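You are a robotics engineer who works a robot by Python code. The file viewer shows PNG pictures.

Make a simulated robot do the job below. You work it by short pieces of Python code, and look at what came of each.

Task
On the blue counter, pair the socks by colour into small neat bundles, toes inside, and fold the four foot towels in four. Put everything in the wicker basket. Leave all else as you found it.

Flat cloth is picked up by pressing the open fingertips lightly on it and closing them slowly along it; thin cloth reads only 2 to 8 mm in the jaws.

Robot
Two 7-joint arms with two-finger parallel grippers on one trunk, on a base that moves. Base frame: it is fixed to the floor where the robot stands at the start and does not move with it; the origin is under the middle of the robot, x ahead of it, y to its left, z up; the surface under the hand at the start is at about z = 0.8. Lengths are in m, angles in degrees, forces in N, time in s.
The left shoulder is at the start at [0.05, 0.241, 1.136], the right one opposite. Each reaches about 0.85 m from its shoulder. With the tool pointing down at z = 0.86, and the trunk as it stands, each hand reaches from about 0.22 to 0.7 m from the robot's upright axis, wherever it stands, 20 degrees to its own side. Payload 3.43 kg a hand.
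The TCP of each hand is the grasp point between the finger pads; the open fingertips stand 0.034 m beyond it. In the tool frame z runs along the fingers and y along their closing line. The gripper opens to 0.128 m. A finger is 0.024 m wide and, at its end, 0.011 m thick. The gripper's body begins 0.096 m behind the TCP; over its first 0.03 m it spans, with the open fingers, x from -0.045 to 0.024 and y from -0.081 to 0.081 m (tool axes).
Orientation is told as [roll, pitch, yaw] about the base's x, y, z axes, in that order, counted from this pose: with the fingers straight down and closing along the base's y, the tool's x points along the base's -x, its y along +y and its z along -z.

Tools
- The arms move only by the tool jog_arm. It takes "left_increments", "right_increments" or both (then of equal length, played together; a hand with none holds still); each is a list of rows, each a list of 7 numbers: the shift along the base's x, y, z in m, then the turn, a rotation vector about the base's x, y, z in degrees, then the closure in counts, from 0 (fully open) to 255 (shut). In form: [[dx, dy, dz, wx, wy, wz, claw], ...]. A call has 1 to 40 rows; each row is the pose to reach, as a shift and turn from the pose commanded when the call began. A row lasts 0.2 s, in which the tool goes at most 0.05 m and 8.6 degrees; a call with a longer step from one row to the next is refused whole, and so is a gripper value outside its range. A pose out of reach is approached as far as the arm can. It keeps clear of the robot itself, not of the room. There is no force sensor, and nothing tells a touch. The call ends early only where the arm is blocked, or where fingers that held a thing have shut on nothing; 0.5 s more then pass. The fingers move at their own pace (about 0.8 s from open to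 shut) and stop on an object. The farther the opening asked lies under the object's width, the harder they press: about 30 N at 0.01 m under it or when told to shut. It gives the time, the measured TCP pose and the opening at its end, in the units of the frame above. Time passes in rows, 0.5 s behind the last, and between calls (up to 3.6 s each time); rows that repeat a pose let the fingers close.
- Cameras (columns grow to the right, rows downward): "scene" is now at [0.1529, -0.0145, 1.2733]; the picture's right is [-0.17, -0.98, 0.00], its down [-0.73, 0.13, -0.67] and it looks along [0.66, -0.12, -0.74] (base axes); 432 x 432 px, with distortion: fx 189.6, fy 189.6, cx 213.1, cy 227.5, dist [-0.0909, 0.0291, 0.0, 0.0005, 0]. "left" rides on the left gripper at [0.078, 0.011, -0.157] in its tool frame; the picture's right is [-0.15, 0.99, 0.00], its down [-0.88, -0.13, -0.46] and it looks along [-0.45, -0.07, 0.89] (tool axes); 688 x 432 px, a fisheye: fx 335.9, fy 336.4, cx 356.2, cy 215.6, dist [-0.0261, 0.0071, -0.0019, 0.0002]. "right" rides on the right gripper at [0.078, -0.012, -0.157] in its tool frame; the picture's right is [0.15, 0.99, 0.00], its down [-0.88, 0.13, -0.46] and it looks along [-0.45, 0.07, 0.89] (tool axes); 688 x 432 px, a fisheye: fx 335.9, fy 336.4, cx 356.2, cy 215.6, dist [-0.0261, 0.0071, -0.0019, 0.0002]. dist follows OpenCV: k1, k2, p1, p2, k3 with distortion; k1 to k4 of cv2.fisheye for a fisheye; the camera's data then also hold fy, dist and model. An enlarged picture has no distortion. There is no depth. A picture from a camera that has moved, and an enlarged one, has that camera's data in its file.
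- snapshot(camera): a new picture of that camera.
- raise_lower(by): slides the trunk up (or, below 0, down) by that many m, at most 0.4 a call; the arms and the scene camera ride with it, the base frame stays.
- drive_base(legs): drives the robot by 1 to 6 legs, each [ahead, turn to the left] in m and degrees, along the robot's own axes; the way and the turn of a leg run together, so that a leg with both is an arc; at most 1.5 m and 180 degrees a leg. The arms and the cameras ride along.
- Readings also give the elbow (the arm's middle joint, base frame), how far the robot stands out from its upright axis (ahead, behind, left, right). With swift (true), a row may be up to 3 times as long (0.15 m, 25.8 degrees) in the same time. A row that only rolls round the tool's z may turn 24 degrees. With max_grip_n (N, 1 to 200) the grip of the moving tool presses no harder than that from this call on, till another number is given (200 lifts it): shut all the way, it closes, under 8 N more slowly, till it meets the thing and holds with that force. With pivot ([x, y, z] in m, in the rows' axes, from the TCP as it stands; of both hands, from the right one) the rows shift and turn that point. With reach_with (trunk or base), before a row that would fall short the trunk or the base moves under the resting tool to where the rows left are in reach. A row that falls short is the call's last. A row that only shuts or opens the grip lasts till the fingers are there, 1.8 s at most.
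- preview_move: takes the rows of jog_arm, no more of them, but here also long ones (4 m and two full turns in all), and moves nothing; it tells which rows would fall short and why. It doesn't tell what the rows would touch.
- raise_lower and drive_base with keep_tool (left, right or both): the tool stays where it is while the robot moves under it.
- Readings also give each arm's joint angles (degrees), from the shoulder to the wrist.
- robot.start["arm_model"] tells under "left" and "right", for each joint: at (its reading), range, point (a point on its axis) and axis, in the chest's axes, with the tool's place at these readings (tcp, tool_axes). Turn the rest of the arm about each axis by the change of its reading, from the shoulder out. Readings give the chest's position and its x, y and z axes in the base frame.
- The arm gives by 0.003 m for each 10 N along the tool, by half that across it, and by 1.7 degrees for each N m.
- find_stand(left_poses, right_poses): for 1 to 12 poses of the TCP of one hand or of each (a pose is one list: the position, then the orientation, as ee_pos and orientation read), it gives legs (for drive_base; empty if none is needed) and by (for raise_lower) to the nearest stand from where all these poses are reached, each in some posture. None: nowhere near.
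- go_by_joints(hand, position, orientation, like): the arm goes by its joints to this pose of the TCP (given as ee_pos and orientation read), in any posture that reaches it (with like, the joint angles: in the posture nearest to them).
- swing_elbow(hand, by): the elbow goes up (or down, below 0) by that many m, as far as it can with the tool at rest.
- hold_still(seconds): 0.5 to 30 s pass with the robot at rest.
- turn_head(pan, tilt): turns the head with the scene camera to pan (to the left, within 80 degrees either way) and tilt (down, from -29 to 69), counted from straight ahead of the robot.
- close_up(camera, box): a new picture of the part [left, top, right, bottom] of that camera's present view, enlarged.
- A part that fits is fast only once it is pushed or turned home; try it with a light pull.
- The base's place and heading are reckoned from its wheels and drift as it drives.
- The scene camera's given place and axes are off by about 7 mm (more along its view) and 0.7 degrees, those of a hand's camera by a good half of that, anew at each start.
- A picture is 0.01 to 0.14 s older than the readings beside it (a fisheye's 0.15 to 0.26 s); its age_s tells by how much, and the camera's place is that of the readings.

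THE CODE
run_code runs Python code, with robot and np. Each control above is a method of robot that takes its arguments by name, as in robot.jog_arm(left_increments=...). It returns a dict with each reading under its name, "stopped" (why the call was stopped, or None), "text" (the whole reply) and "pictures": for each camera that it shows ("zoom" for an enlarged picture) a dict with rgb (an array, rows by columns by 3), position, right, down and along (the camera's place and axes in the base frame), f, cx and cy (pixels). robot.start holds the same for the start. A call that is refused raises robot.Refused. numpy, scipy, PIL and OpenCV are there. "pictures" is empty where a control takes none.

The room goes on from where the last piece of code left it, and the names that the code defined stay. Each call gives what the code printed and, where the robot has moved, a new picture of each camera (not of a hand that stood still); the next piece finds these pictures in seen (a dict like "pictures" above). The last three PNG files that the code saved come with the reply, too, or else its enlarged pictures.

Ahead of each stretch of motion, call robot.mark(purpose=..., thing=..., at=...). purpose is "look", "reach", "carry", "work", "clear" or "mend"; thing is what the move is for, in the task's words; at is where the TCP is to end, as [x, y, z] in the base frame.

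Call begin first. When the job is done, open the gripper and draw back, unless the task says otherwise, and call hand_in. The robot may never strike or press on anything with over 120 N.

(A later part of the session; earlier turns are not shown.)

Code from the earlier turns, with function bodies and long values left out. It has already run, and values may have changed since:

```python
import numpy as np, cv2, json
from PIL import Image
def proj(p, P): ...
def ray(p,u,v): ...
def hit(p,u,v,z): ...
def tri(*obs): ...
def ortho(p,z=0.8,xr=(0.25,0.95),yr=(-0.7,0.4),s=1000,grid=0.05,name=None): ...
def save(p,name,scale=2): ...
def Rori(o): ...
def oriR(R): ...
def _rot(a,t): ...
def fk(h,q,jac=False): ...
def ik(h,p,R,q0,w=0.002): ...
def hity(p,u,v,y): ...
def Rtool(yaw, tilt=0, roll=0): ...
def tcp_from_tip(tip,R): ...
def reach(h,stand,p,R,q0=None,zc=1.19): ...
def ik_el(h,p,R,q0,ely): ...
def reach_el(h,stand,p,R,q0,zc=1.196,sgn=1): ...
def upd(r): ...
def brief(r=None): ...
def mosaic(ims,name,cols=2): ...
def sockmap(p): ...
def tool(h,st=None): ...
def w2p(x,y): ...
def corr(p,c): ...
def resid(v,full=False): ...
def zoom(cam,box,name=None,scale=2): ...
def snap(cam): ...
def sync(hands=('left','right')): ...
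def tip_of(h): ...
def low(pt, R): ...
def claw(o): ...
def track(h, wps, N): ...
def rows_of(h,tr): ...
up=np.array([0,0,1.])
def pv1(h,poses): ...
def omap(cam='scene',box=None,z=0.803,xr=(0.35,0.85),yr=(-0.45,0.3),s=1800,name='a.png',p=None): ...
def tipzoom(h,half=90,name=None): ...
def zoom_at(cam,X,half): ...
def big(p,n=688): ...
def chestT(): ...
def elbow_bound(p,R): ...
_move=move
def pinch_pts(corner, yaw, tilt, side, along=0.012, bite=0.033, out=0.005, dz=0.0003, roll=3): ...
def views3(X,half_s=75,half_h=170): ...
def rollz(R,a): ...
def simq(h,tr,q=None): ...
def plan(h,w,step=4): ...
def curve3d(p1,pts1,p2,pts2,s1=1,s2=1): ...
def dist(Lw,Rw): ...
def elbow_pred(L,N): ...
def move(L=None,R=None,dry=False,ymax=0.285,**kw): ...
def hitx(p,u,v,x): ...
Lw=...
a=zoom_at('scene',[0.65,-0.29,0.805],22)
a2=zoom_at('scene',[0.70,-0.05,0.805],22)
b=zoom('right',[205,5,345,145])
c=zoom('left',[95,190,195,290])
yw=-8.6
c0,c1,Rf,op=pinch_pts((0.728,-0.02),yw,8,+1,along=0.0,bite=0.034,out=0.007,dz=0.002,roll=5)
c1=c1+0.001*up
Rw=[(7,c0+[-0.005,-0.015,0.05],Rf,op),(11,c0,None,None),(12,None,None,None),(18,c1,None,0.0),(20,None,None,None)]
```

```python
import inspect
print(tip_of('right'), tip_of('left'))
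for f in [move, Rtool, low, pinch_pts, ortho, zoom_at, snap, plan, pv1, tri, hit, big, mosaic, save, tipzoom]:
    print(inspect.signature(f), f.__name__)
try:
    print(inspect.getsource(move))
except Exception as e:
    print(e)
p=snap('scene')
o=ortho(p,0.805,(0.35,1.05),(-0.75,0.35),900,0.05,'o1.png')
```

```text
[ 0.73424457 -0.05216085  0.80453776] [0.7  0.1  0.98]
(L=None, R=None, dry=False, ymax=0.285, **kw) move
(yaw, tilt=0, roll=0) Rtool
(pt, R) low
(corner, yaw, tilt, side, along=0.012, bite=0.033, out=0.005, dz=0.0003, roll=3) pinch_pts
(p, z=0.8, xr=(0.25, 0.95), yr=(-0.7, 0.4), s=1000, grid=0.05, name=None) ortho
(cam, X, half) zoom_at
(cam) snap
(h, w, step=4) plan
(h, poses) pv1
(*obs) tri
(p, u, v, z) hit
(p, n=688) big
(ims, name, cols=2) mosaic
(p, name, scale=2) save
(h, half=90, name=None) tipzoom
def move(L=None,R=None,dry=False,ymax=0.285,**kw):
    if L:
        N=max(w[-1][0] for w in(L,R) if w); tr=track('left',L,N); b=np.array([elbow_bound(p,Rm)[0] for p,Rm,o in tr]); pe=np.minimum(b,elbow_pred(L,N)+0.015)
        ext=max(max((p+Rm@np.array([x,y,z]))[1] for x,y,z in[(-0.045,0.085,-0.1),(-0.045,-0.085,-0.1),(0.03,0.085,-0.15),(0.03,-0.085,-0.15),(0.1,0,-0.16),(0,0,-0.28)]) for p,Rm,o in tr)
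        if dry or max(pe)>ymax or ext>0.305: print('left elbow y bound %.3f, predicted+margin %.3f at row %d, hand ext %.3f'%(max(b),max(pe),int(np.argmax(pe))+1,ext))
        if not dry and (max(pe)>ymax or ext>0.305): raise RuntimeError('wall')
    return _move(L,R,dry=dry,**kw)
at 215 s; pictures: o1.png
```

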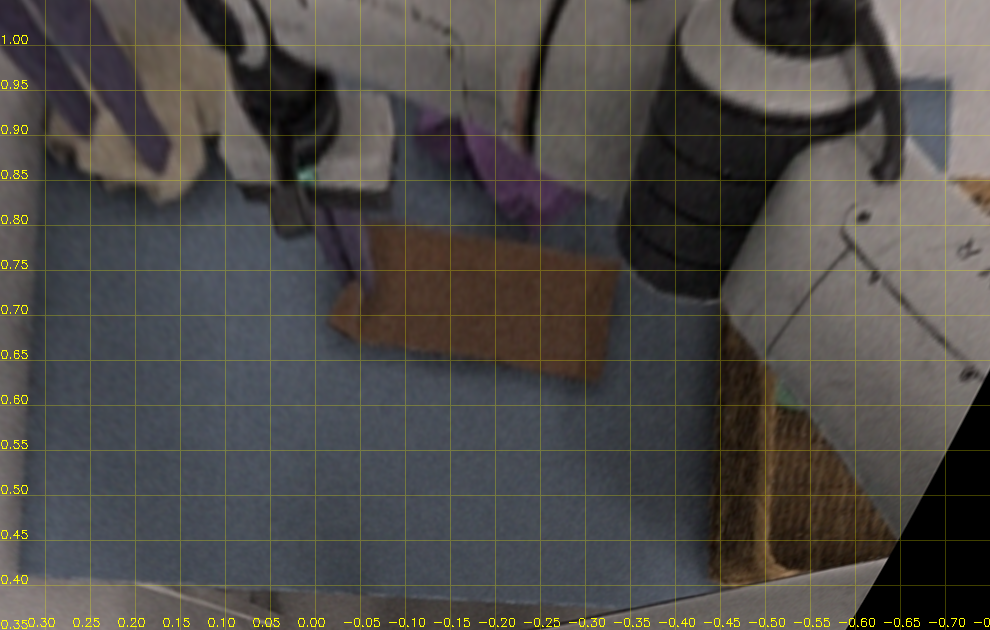

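```python
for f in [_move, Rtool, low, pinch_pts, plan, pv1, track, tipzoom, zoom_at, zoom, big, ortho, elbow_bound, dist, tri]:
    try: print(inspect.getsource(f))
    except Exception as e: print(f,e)
pr=snap('right'); pl=snap('left')
save(pr,'r.png',1.5); save(pl,'l.png',1.5); save(p,'s.png',2)
```

```text
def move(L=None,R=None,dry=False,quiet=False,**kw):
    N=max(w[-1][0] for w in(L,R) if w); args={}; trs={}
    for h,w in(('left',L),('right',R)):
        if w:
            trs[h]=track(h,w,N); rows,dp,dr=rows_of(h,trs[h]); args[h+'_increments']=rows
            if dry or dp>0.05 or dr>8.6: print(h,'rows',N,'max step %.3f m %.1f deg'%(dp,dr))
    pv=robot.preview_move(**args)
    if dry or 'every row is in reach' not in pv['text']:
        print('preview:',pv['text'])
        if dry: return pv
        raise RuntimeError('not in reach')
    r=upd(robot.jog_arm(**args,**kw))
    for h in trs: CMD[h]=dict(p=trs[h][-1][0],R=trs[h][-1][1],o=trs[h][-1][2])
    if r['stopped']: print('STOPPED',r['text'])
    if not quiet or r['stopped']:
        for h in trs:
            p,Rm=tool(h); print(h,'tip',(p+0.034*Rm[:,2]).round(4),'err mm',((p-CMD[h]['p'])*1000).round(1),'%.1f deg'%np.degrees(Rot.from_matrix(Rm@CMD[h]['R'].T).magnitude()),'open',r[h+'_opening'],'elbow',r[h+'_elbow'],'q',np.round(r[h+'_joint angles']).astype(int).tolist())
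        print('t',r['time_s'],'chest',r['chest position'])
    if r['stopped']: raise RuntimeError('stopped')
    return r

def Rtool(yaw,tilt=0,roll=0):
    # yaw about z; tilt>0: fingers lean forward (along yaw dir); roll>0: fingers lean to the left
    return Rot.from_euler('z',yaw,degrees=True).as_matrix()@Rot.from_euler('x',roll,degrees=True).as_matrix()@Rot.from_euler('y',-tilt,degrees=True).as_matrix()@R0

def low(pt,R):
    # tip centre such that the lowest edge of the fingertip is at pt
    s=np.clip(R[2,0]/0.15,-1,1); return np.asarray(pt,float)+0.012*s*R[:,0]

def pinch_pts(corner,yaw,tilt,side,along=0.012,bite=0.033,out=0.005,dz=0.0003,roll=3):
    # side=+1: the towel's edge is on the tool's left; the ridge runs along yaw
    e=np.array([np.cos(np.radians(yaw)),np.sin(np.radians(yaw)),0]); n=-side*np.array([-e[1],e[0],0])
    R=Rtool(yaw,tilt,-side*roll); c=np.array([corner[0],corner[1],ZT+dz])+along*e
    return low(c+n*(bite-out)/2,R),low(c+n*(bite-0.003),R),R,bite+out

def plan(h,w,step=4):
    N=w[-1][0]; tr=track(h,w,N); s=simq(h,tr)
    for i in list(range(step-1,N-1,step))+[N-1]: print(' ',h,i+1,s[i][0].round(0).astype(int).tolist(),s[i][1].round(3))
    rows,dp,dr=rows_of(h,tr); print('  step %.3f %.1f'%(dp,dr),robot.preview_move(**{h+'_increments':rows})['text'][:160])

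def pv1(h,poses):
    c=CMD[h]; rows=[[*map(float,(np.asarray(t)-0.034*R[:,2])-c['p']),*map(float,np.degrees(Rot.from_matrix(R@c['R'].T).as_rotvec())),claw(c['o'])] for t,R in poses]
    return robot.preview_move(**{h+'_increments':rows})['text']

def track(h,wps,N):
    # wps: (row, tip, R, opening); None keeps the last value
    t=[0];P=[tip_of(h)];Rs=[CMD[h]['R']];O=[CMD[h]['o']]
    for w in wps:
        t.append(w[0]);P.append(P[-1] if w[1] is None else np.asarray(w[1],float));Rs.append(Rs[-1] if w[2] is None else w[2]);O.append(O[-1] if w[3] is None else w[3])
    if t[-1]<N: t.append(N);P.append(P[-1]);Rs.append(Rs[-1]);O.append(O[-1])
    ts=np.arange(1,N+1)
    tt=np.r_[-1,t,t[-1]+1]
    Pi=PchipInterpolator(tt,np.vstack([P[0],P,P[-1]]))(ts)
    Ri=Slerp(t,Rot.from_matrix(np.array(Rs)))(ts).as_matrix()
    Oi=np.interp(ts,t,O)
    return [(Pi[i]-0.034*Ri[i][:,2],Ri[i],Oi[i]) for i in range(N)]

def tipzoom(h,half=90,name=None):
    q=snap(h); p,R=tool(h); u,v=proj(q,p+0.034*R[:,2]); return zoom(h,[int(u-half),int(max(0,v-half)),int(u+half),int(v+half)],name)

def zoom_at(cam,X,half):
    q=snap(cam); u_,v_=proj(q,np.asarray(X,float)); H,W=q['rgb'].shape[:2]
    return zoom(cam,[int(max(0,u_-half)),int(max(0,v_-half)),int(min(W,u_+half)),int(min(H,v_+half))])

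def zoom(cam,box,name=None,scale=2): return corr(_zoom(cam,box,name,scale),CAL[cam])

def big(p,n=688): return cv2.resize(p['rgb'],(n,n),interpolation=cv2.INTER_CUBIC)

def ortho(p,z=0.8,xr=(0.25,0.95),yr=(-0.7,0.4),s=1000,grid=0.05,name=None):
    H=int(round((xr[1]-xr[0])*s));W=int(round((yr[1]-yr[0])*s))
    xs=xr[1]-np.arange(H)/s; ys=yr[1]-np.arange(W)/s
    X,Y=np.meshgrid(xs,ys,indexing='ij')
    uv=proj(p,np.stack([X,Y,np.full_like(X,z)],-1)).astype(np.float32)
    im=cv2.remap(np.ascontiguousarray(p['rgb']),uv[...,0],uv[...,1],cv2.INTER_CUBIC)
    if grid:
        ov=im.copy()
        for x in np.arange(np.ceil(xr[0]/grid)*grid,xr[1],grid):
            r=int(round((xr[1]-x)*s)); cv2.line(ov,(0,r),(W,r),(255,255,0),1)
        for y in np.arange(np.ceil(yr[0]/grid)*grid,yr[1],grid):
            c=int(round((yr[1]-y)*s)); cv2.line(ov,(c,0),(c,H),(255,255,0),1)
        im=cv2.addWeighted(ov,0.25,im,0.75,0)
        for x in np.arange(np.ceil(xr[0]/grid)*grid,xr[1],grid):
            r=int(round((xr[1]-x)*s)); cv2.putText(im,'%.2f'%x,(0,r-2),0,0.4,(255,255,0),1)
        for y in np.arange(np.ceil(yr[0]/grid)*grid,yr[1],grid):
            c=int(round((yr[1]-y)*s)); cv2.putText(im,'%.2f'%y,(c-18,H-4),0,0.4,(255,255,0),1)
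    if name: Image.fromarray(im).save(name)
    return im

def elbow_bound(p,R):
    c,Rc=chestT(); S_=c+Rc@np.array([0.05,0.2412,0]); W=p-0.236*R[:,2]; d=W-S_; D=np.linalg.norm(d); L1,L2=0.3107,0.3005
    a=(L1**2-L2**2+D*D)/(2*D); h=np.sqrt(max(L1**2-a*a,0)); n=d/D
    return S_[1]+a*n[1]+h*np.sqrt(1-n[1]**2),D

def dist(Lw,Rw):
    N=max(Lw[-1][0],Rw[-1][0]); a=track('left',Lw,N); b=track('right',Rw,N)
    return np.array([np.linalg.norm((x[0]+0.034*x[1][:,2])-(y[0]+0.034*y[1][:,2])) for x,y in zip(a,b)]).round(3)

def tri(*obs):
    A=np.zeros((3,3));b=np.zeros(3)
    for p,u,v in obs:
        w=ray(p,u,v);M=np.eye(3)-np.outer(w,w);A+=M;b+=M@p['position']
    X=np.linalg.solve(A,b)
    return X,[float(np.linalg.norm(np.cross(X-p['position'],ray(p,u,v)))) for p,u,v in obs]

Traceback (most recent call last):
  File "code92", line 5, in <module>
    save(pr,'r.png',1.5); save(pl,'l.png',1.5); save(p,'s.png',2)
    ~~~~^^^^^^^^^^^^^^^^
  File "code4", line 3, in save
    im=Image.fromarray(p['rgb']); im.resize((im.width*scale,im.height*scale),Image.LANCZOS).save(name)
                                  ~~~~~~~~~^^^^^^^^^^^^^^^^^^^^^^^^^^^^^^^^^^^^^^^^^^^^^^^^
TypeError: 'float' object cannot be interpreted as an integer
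at 215 s; pictures: none, as the robot has not moved
```

```python
save(pr,'r.png',1); save(pl,'l.png',1); save(p,'s.png',2)
plan('right',[(3,(0.731,-0.068,0.85),None,None),(6,(0.716,-0.17,0.90),Rtool(-8.6,8,8),None),(10,(0.693,-0.298,0.822),Rtool(-8.6,8,12),None)],2)
```

```text
right 2 [78, -4, -88, 46, 70, -86, 72] [ 0.544 -0.287  1.133]
  right 4 [80, 9, -85, 66, 72, -88, 77] [ 0.563 -0.354  1.145]
  right 6 [79, 31, -80, 91, 74, -85, 79] [ 0.553 -0.476  1.146]
  right 8 [73, 47, -80, 101, 73, -78, 75] [ 0.514 -0.555  1.132]
  right 10 [67, 56, -81, 104, 72, -69, 70] [ 0.481 -0.594  1.124]
  step 0.051 4.3 every row is in reach
at 215 s; pictures: scene, r.png, l.png, s.png
```

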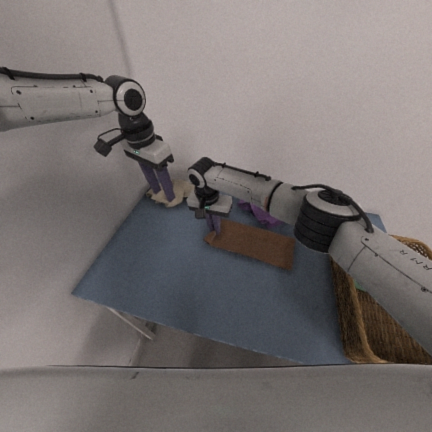

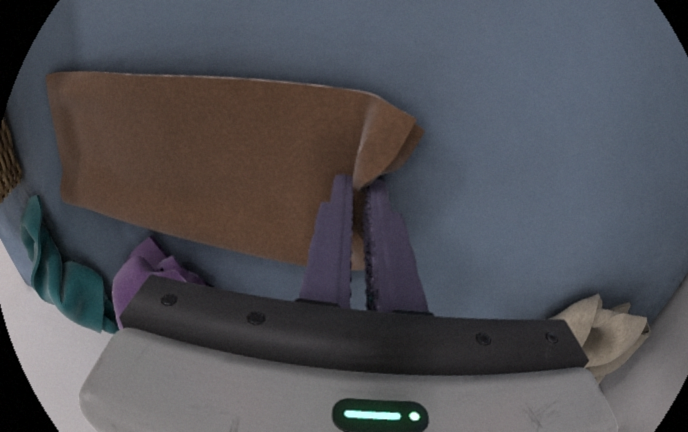

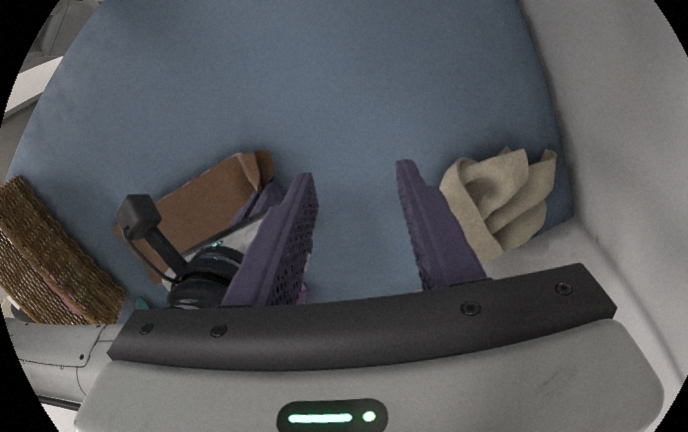

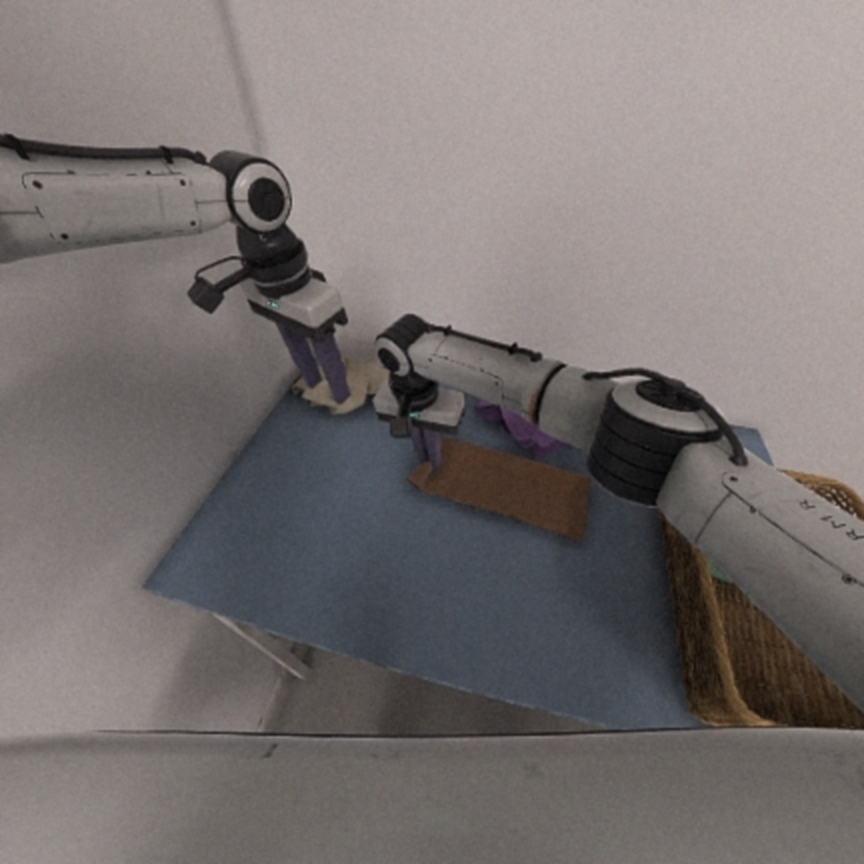

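```python
ax=np.array([0.15,0.989,0]); g0=tip_of('right')
def at(s,z): return np.array([*(g0+s*ax)[:2],z])
robot.mark(purpose='work',thing='brown foot towel',at=list(map(float,at(-0.10,0.895))))
w=[(3,at(0.04,0.825),None,None),(5,at(0.015,0.86),Rtool(-8.6,8,0),None),(9,at(-0.10,0.895),Rtool(-8.6,8,18),None)]
plan('right',w,3)
r=move(R=w)
p=snap('scene'); pr=snap('right'); pl=snap('left')
o=ortho(p,0.805,(0.55,0.9),(-0.45,0.1),1500,0.05,'o1.png')
o=ortho(pr,0.805,(0.55,0.9),(-0.45,0.1),1500,0.05,'o2.png')
```

```text
right 3 [78, -20, -88, 21, 71, -82, 62] [ 0.506 -0.212  1.138]
  right 6 [80, 8, -84, 65, 72, -84, 77] [ 0.562 -0.35   1.143]
  right 9 [75, 36, -77, 94, 74, -75, 79] [ 0.542 -0.499  1.131]
  step 0.043 4.5 right hand would fall short: row 2, 3 (row 2: the arm would meet the robot's body; short by 0.005 m and 0.0 degrees; another posture of the arm reaches the last
preview: right hand would fall short: row 2, 3 (row 2: the arm would meet the robot's body; short by 0.005 m and 0.0 degrees; another posture of the arm reaches the last pose; with reach_with the robot looks for a place from which the rows are in reach)
Traceback (most recent call last):
  File "code94", line 6, in <module>
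    r=move(R=w)
  File "code82", line 16, in move
    return _move(L,R,dry=dry,**kw)
  File "code21", line 43, in move
    raise RuntimeError('not in reach')
RuntimeError: not in reach
at 215 s; pictures: scene
```

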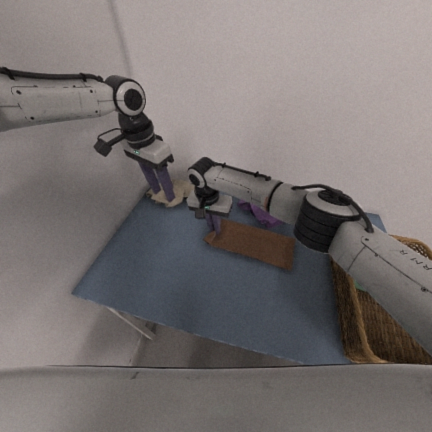

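```python
w=[(3,at(0.04,0.825),Rtool(-8.6,8,7),None),(5,at(0.015,0.86),Rtool(-8.6,8,11),None),(9,at(-0.10,0.895),Rtool(-8.6,8,20),None)]
plan('right',w,3)
r=move(R=w)
p=snap('scene'); pr=snap('right'); pl=snap('left')
o=ortho(p,0.805,(0.55,0.9),(-0.45,0.1),1500,0.05,'o1.png')
o=ortho(pr,0.805,(0.55,0.9),(-0.45,0.1),1500,0.05,'o2.png')
```

```text
right 3 [76, -2, -85, 49, 70, -76, 73] [ 0.545 -0.296  1.122]
  right 6 [77, 16, -81, 74, 71, -77, 79] [ 0.562 -0.393  1.13 ]
  right 9 [74, 37, -77, 95, 74, -73, 78] [ 0.538 -0.506  1.129]
  step 0.041 4.0 every row is in reach
right tip [ 0.719  -0.1498  0.8959] err mm [-0.3  1.4  1. ] 0.3 deg open 0.0083 elbow [0.54, -0.506, 1.1351] q [76, 37, -79, 95, 75, -72, 79]
t 217.2 chest [0.16, -0.164, 1.1963]
at 217 s; pictures: scene, right, o1.png, o2.png
```

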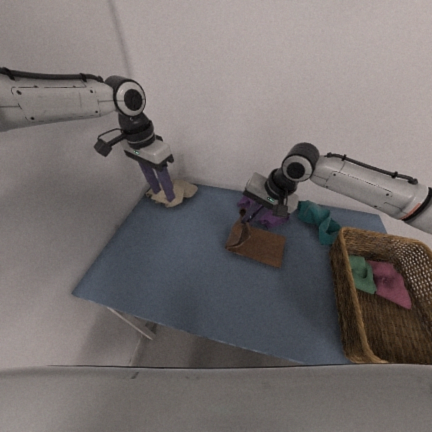

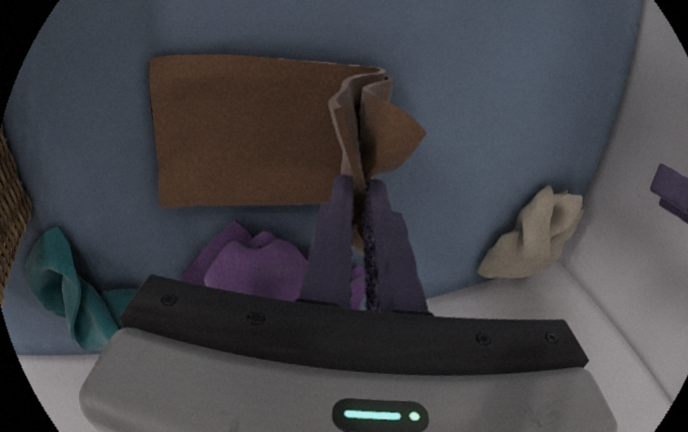

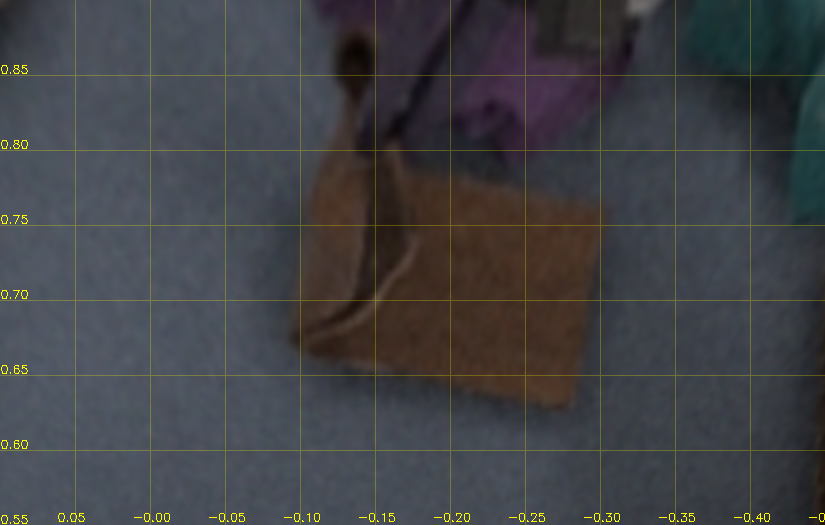

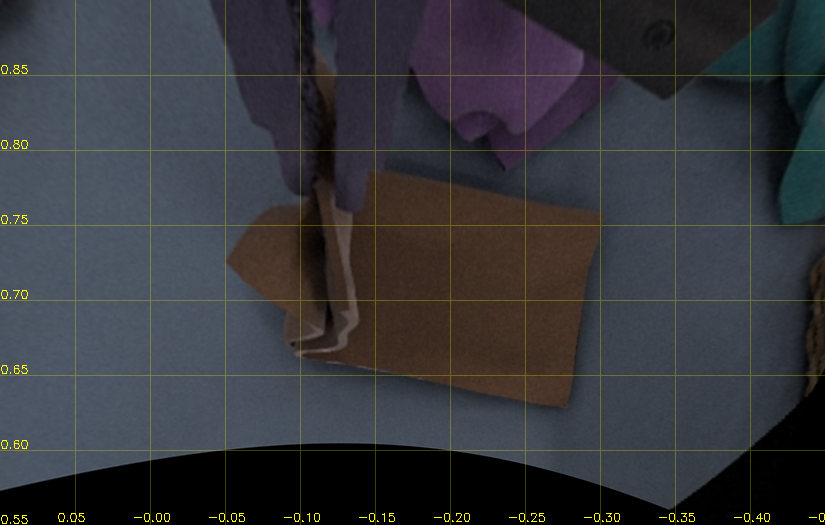

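```python
z1=zoom_at('scene',(0.70,-0.16,0.85),36); z2=zoom('right',[270,40,470,240]); z3=zoom_at('left',(0.70,-0.16,0.85),90)
print(z1['rgb'].shape,z2['rgb'].shape,z3['rgb'].shape)
mosaic([big(z1),cv2.resize(z2['rgb'],(688,688)),cv2.resize(z3['rgb'],(688,688))],'m.png')
```

```text
(432, 432, 3) (688, 688, 3) (688, 688, 3)
at 218 s; pictures: m.png
```

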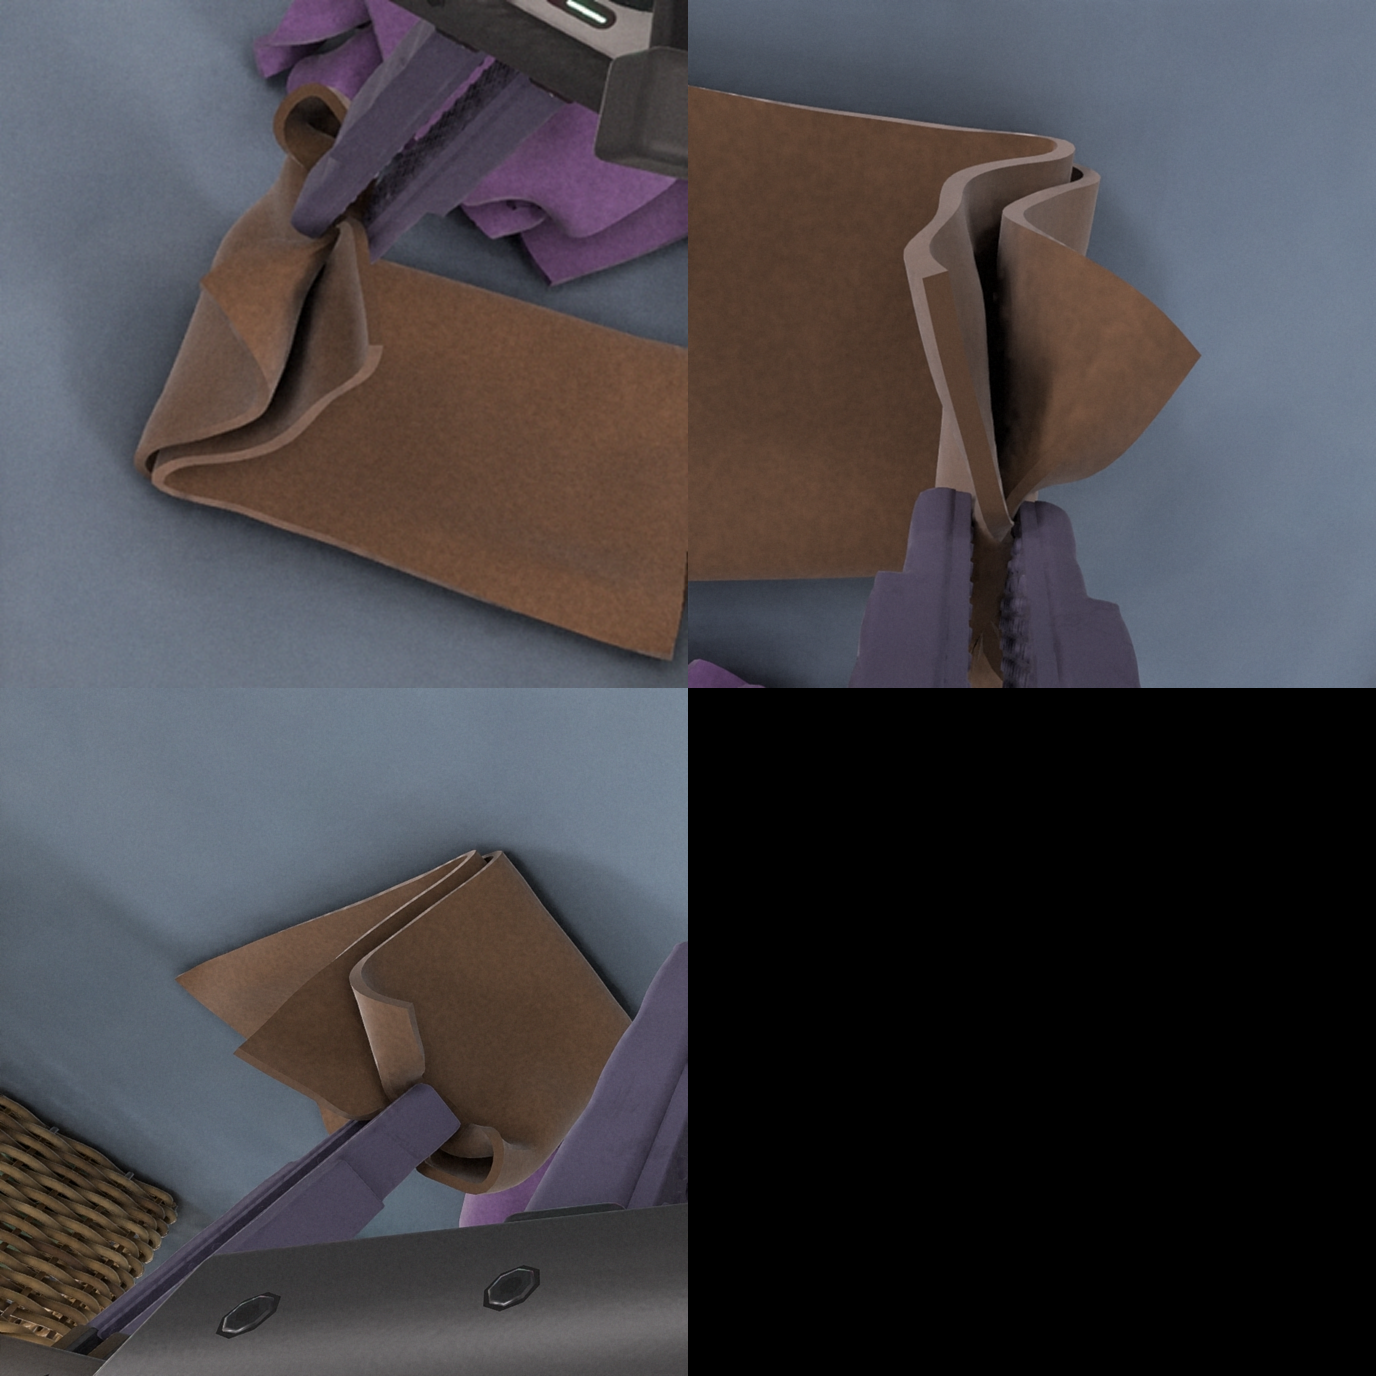

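```python
robot.mark(purpose='work',thing='brown foot towel',at=[0.707,-0.268,0.822])
w=[(3,(0.712,-0.215,0.868),Rtool(-8.6,8,25),None),(7,(0.707,-0.268,0.823),Rtool(-8.6,8,26),None)]
r=move(R=w)
def look3(X,hs=36,hr=110,hl=90,name='m.png'):
    global z1,z2,z3
    z1=zoom_at('scene',X,hs); z2=zoom_at('right',X,hr); ims=[big(z1),cv2.resize(z2['rgb'],(688,688))]
    if hl:
        z3=zoom_at('left',X,hl); ims.append(cv2.resize(z3['rgb'],(688,688)))
    mosaic(ims,name)
look3((0.70,-0.21,0.81),36,140,80)
```

```text
right tip [ 0.707  -0.2668  0.823 ] err mm [-0.   1.2  0. ] 0.1 deg open 0.0086 elbow [0.466, -0.607, 1.117] q [63, 59, -79, 102, 79, -54, 63]
t 220.3 chest [0.1599, -0.1641, 1.1951]
at 220 s; pictures: scene, right, m.png
```

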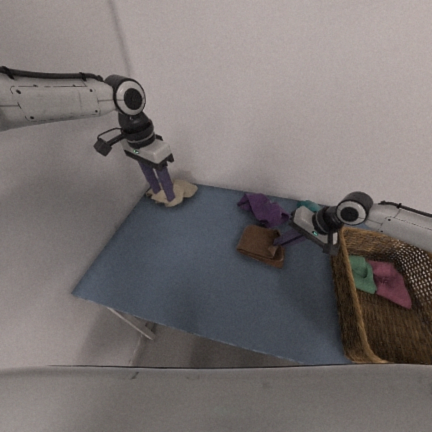

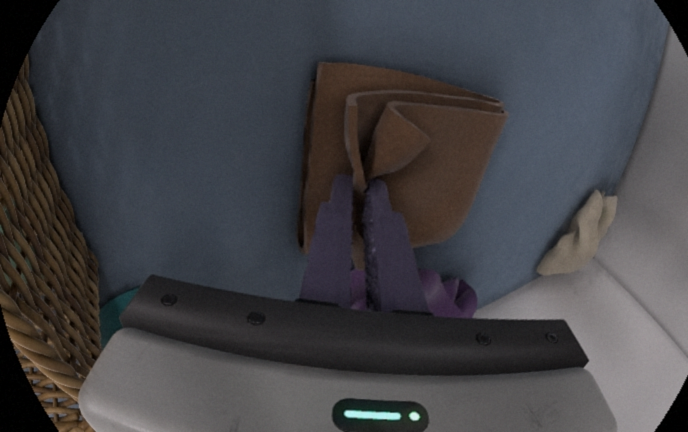

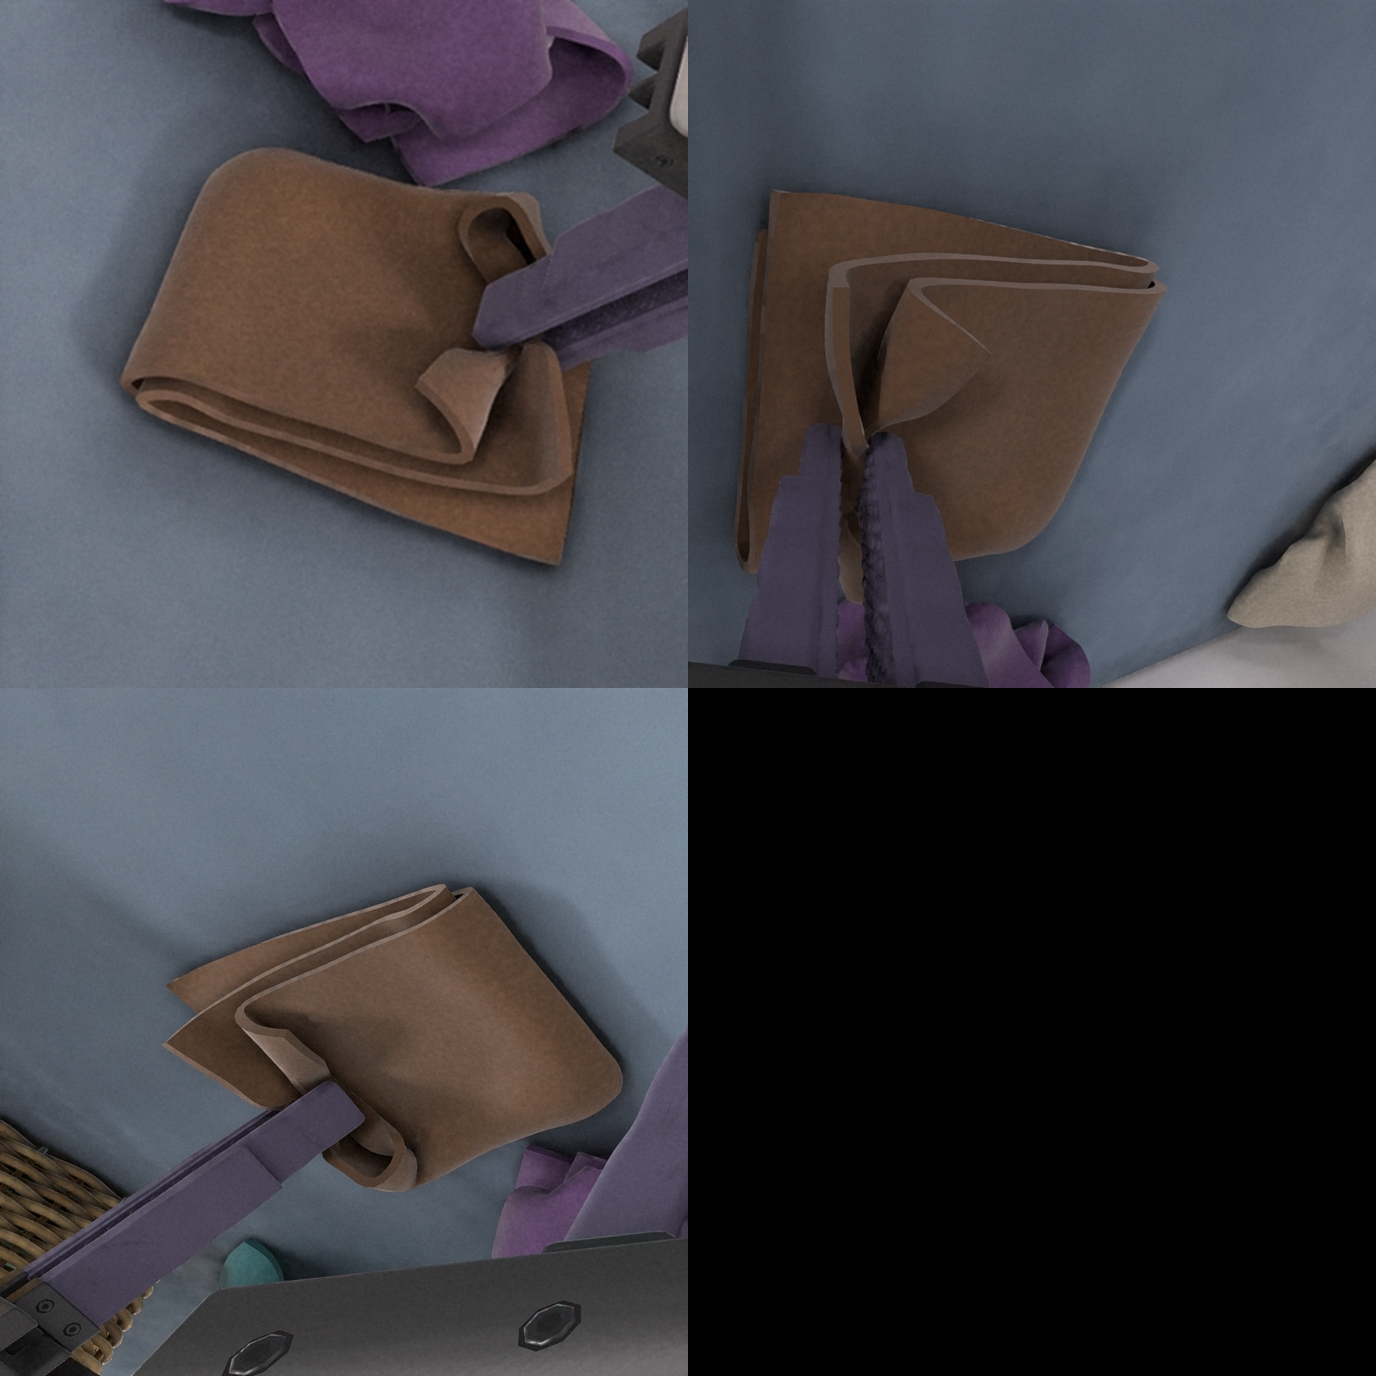

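```python
robot.mark(purpose='clear',thing='brown foot towel',at=[0.695,-0.305,0.86])
w=[(3,(0.707,-0.269,0.824),Rtool(-8.6,8,24),0.020),(7,(0.698,-0.300,0.824),Rtool(-8.6,8,10),None),(10,(0.695,-0.305,0.865),Rtool(-8.6,8,5),None)]
r=move(R=w)
look3((0.70,-0.21,0.81),36,140,80)
```

```text
right tip [ 0.6951 -0.3044  0.8653] err mm [0.1 0.6 0.3] 0.2 deg open 0.0205 elbow [0.499, -0.579, 1.141] q [74, 53, -81, 104, 74, -82, 72]
t 222.7 chest [0.16, -0.1641, 1.1951]
at 223 s; pictures: scene, right, m.png
```

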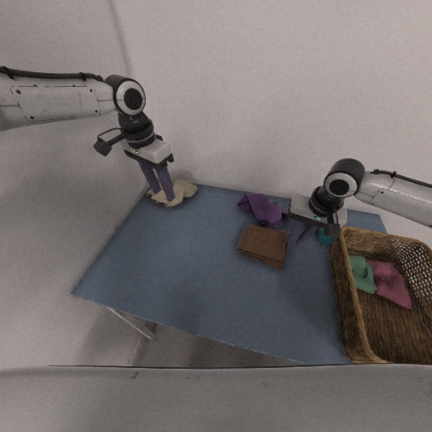

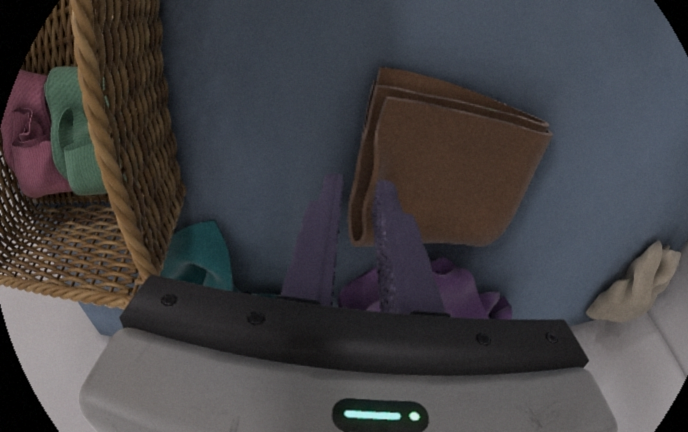

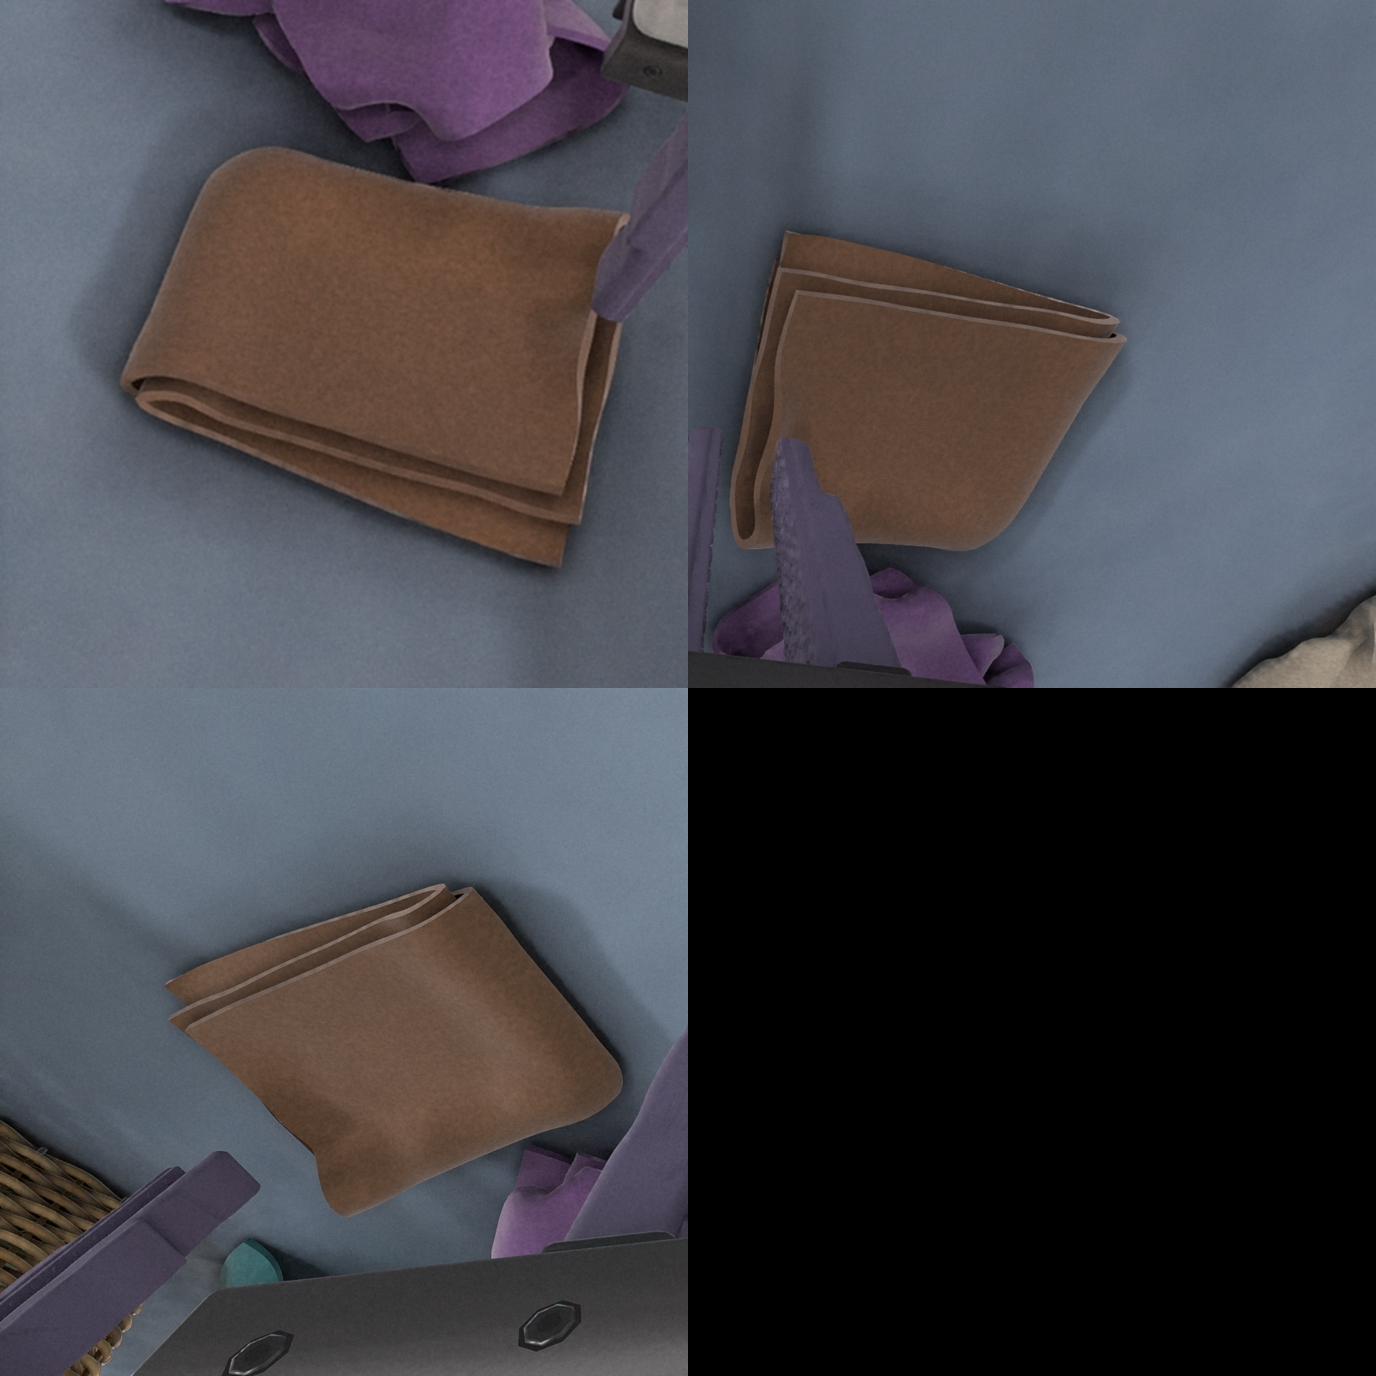

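```python
k=432/688
print('near crease',tri((z1,130*k,385*k),(z2,1120-688,330),(z3,465,888-688)))
print('near right top',tri((z1,562*k,490*k),(z2,797-688,292),(z3,186,1030-688)))
print('near right bottom',tri((z1,558*k,566*k),(z2,786-688,233),(z3,167,987-688)))
print('far right',tri((z1,622*k,215*k),(z2,745-688,548),(z3,340,1215-688)))
print('far left',hit(z1,235*k,158*k,0.825),hit(z2,995-688,540,0.82))
o1=ortho(z2,0.815,(0.6,0.85),(-0.35,-0.08),2400,0.025)
o2=ortho(z1,0.815,(0.6,0.85),(-0.35,-0.08),2400,0.025)
Image.fromarray(np.hstack([o1,o2])).save('o1.png')
zb=zoom('scene',[320,220,432,370]); save(zb,'zb.png',2)
```

```text
near crease (array([ 0.66558154, -0.13552574,  0.80988297]), [0.001659986976922907, 0.001224982463007627, 0.0013662049872374838])
near right top (array([ 0.64255262, -0.28300875,  0.82580879]), [0.0009628715394173933, 0.001250821037274108, 0.0003293254366075935])
near right bottom (array([ 0.62447857, -0.2860331 ,  0.80972999]), [0.0020498276290972506, 0.001735903508562084, 0.0008858283721250987])
far right (array([ 0.74876081, -0.30265328,  0.8484758 ]), [0.0010318339175068322, 0.0018063172003087579, 0.0007881996050693365])
far left [ 0.76838782 -0.16460273  0.825     ] [ 0.77782795 -0.16453801  0.82      ]
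at 223 s; pictures: o1.png, zb.png
```

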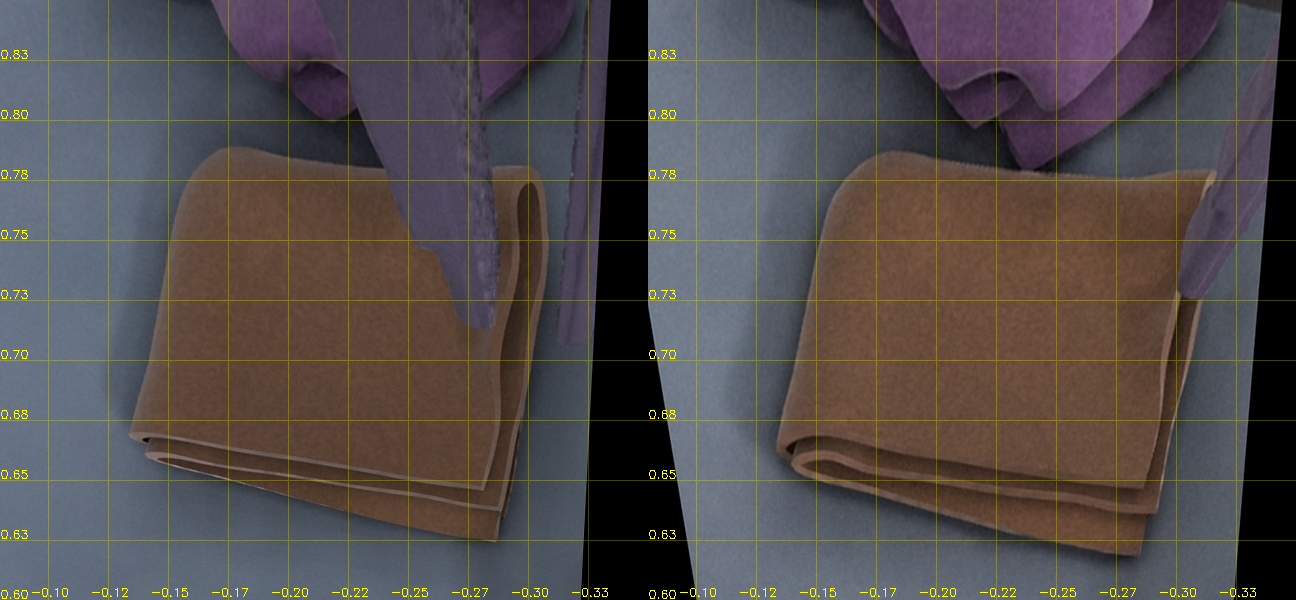

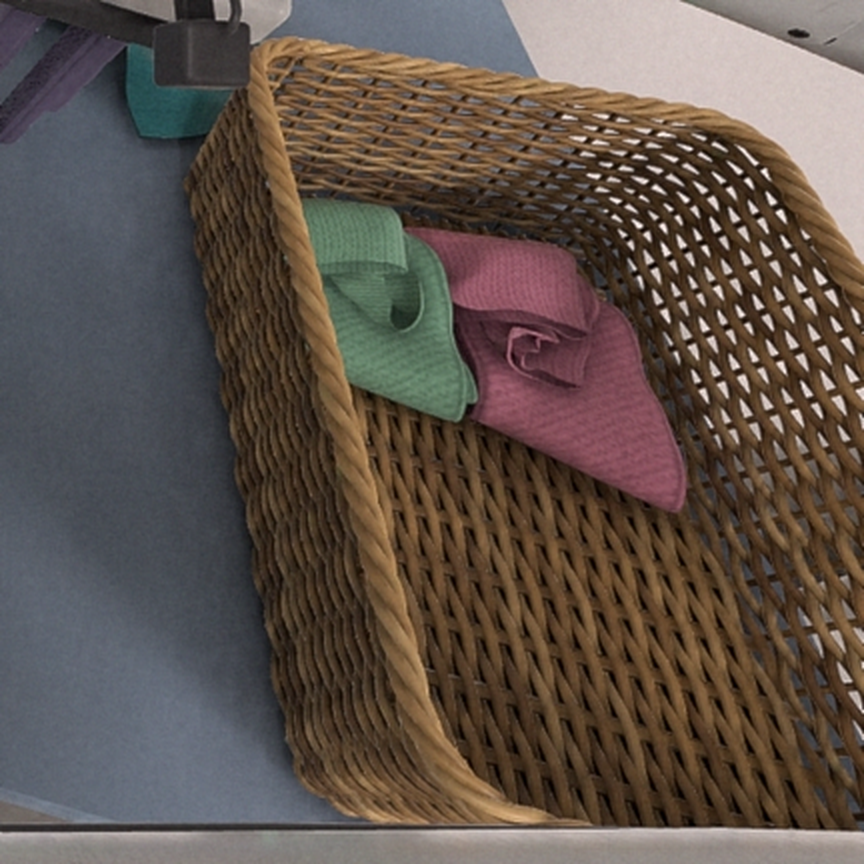

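```python
c0,c1,Rg,op=pinch_pts((0.714,-0.144),-10,3,+1,along=0.0,bite=0.045,out=0.010,dz=0.0075,roll=11)
c1=c1+np.array([-0.0009,0.005,0.001]); c1[0]=c0[0]+(c1[1]-c0[1])*0.176
print(c0,c1,op)
robot.mark(purpose='reach',thing='folded brown foot towel',at=list(map(float,c0)))
w=[(3,(0.70,-0.23,0.885),None,0.04),(7,c0+[0,0.006,0.04],Rg,op),(10,c0,None,None),(11,None,None,None),(18,c1,None,0.0),(20,None,None,None)]
w[0]=(3,(0.70,-0.24,0.885),Rtool(-9,6,-2),0.04)
plan('right',w,4)
r=move(R=w)
look3((0.70,-0.20,0.81),36,140,80)
```

```text
[ 0.71501025 -0.16190642  0.80771115] [ 0.71164376 -0.18103421  0.80871115] 0.055
  right 4 [80, 29, -83, 87, 75, -94, 78] [ 0.556 -0.464  1.147]
  right 8 [78, 10, -88, 62, 73, -94, 74] [ 0.561 -0.363  1.13 ]
  right 12 [75, 11, -89, 61, 72, -92, 73] [ 0.559 -0.366  1.118]
  right 16 [75, 14, -89, 65, 72, -92, 74] [ 0.559 -0.382  1.118]
  right 20 [75, 15, -89, 66, 72, -92, 74] [ 0.56  -0.386  1.119]
  step 0.031 2.4 every row is in reach
right tip [ 0.7125 -0.1789  0.8117] err mm [0.7 2.2 3. ] 0.3 deg open 0.0151 elbow [0.56, -0.383, 1.121] q [76, 14, -89, 66, 72, -92, 74]
t 226.8 chest [0.1595, -0.1641, 1.1961]
at 227 s; pictures: scene, right, m.png
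```

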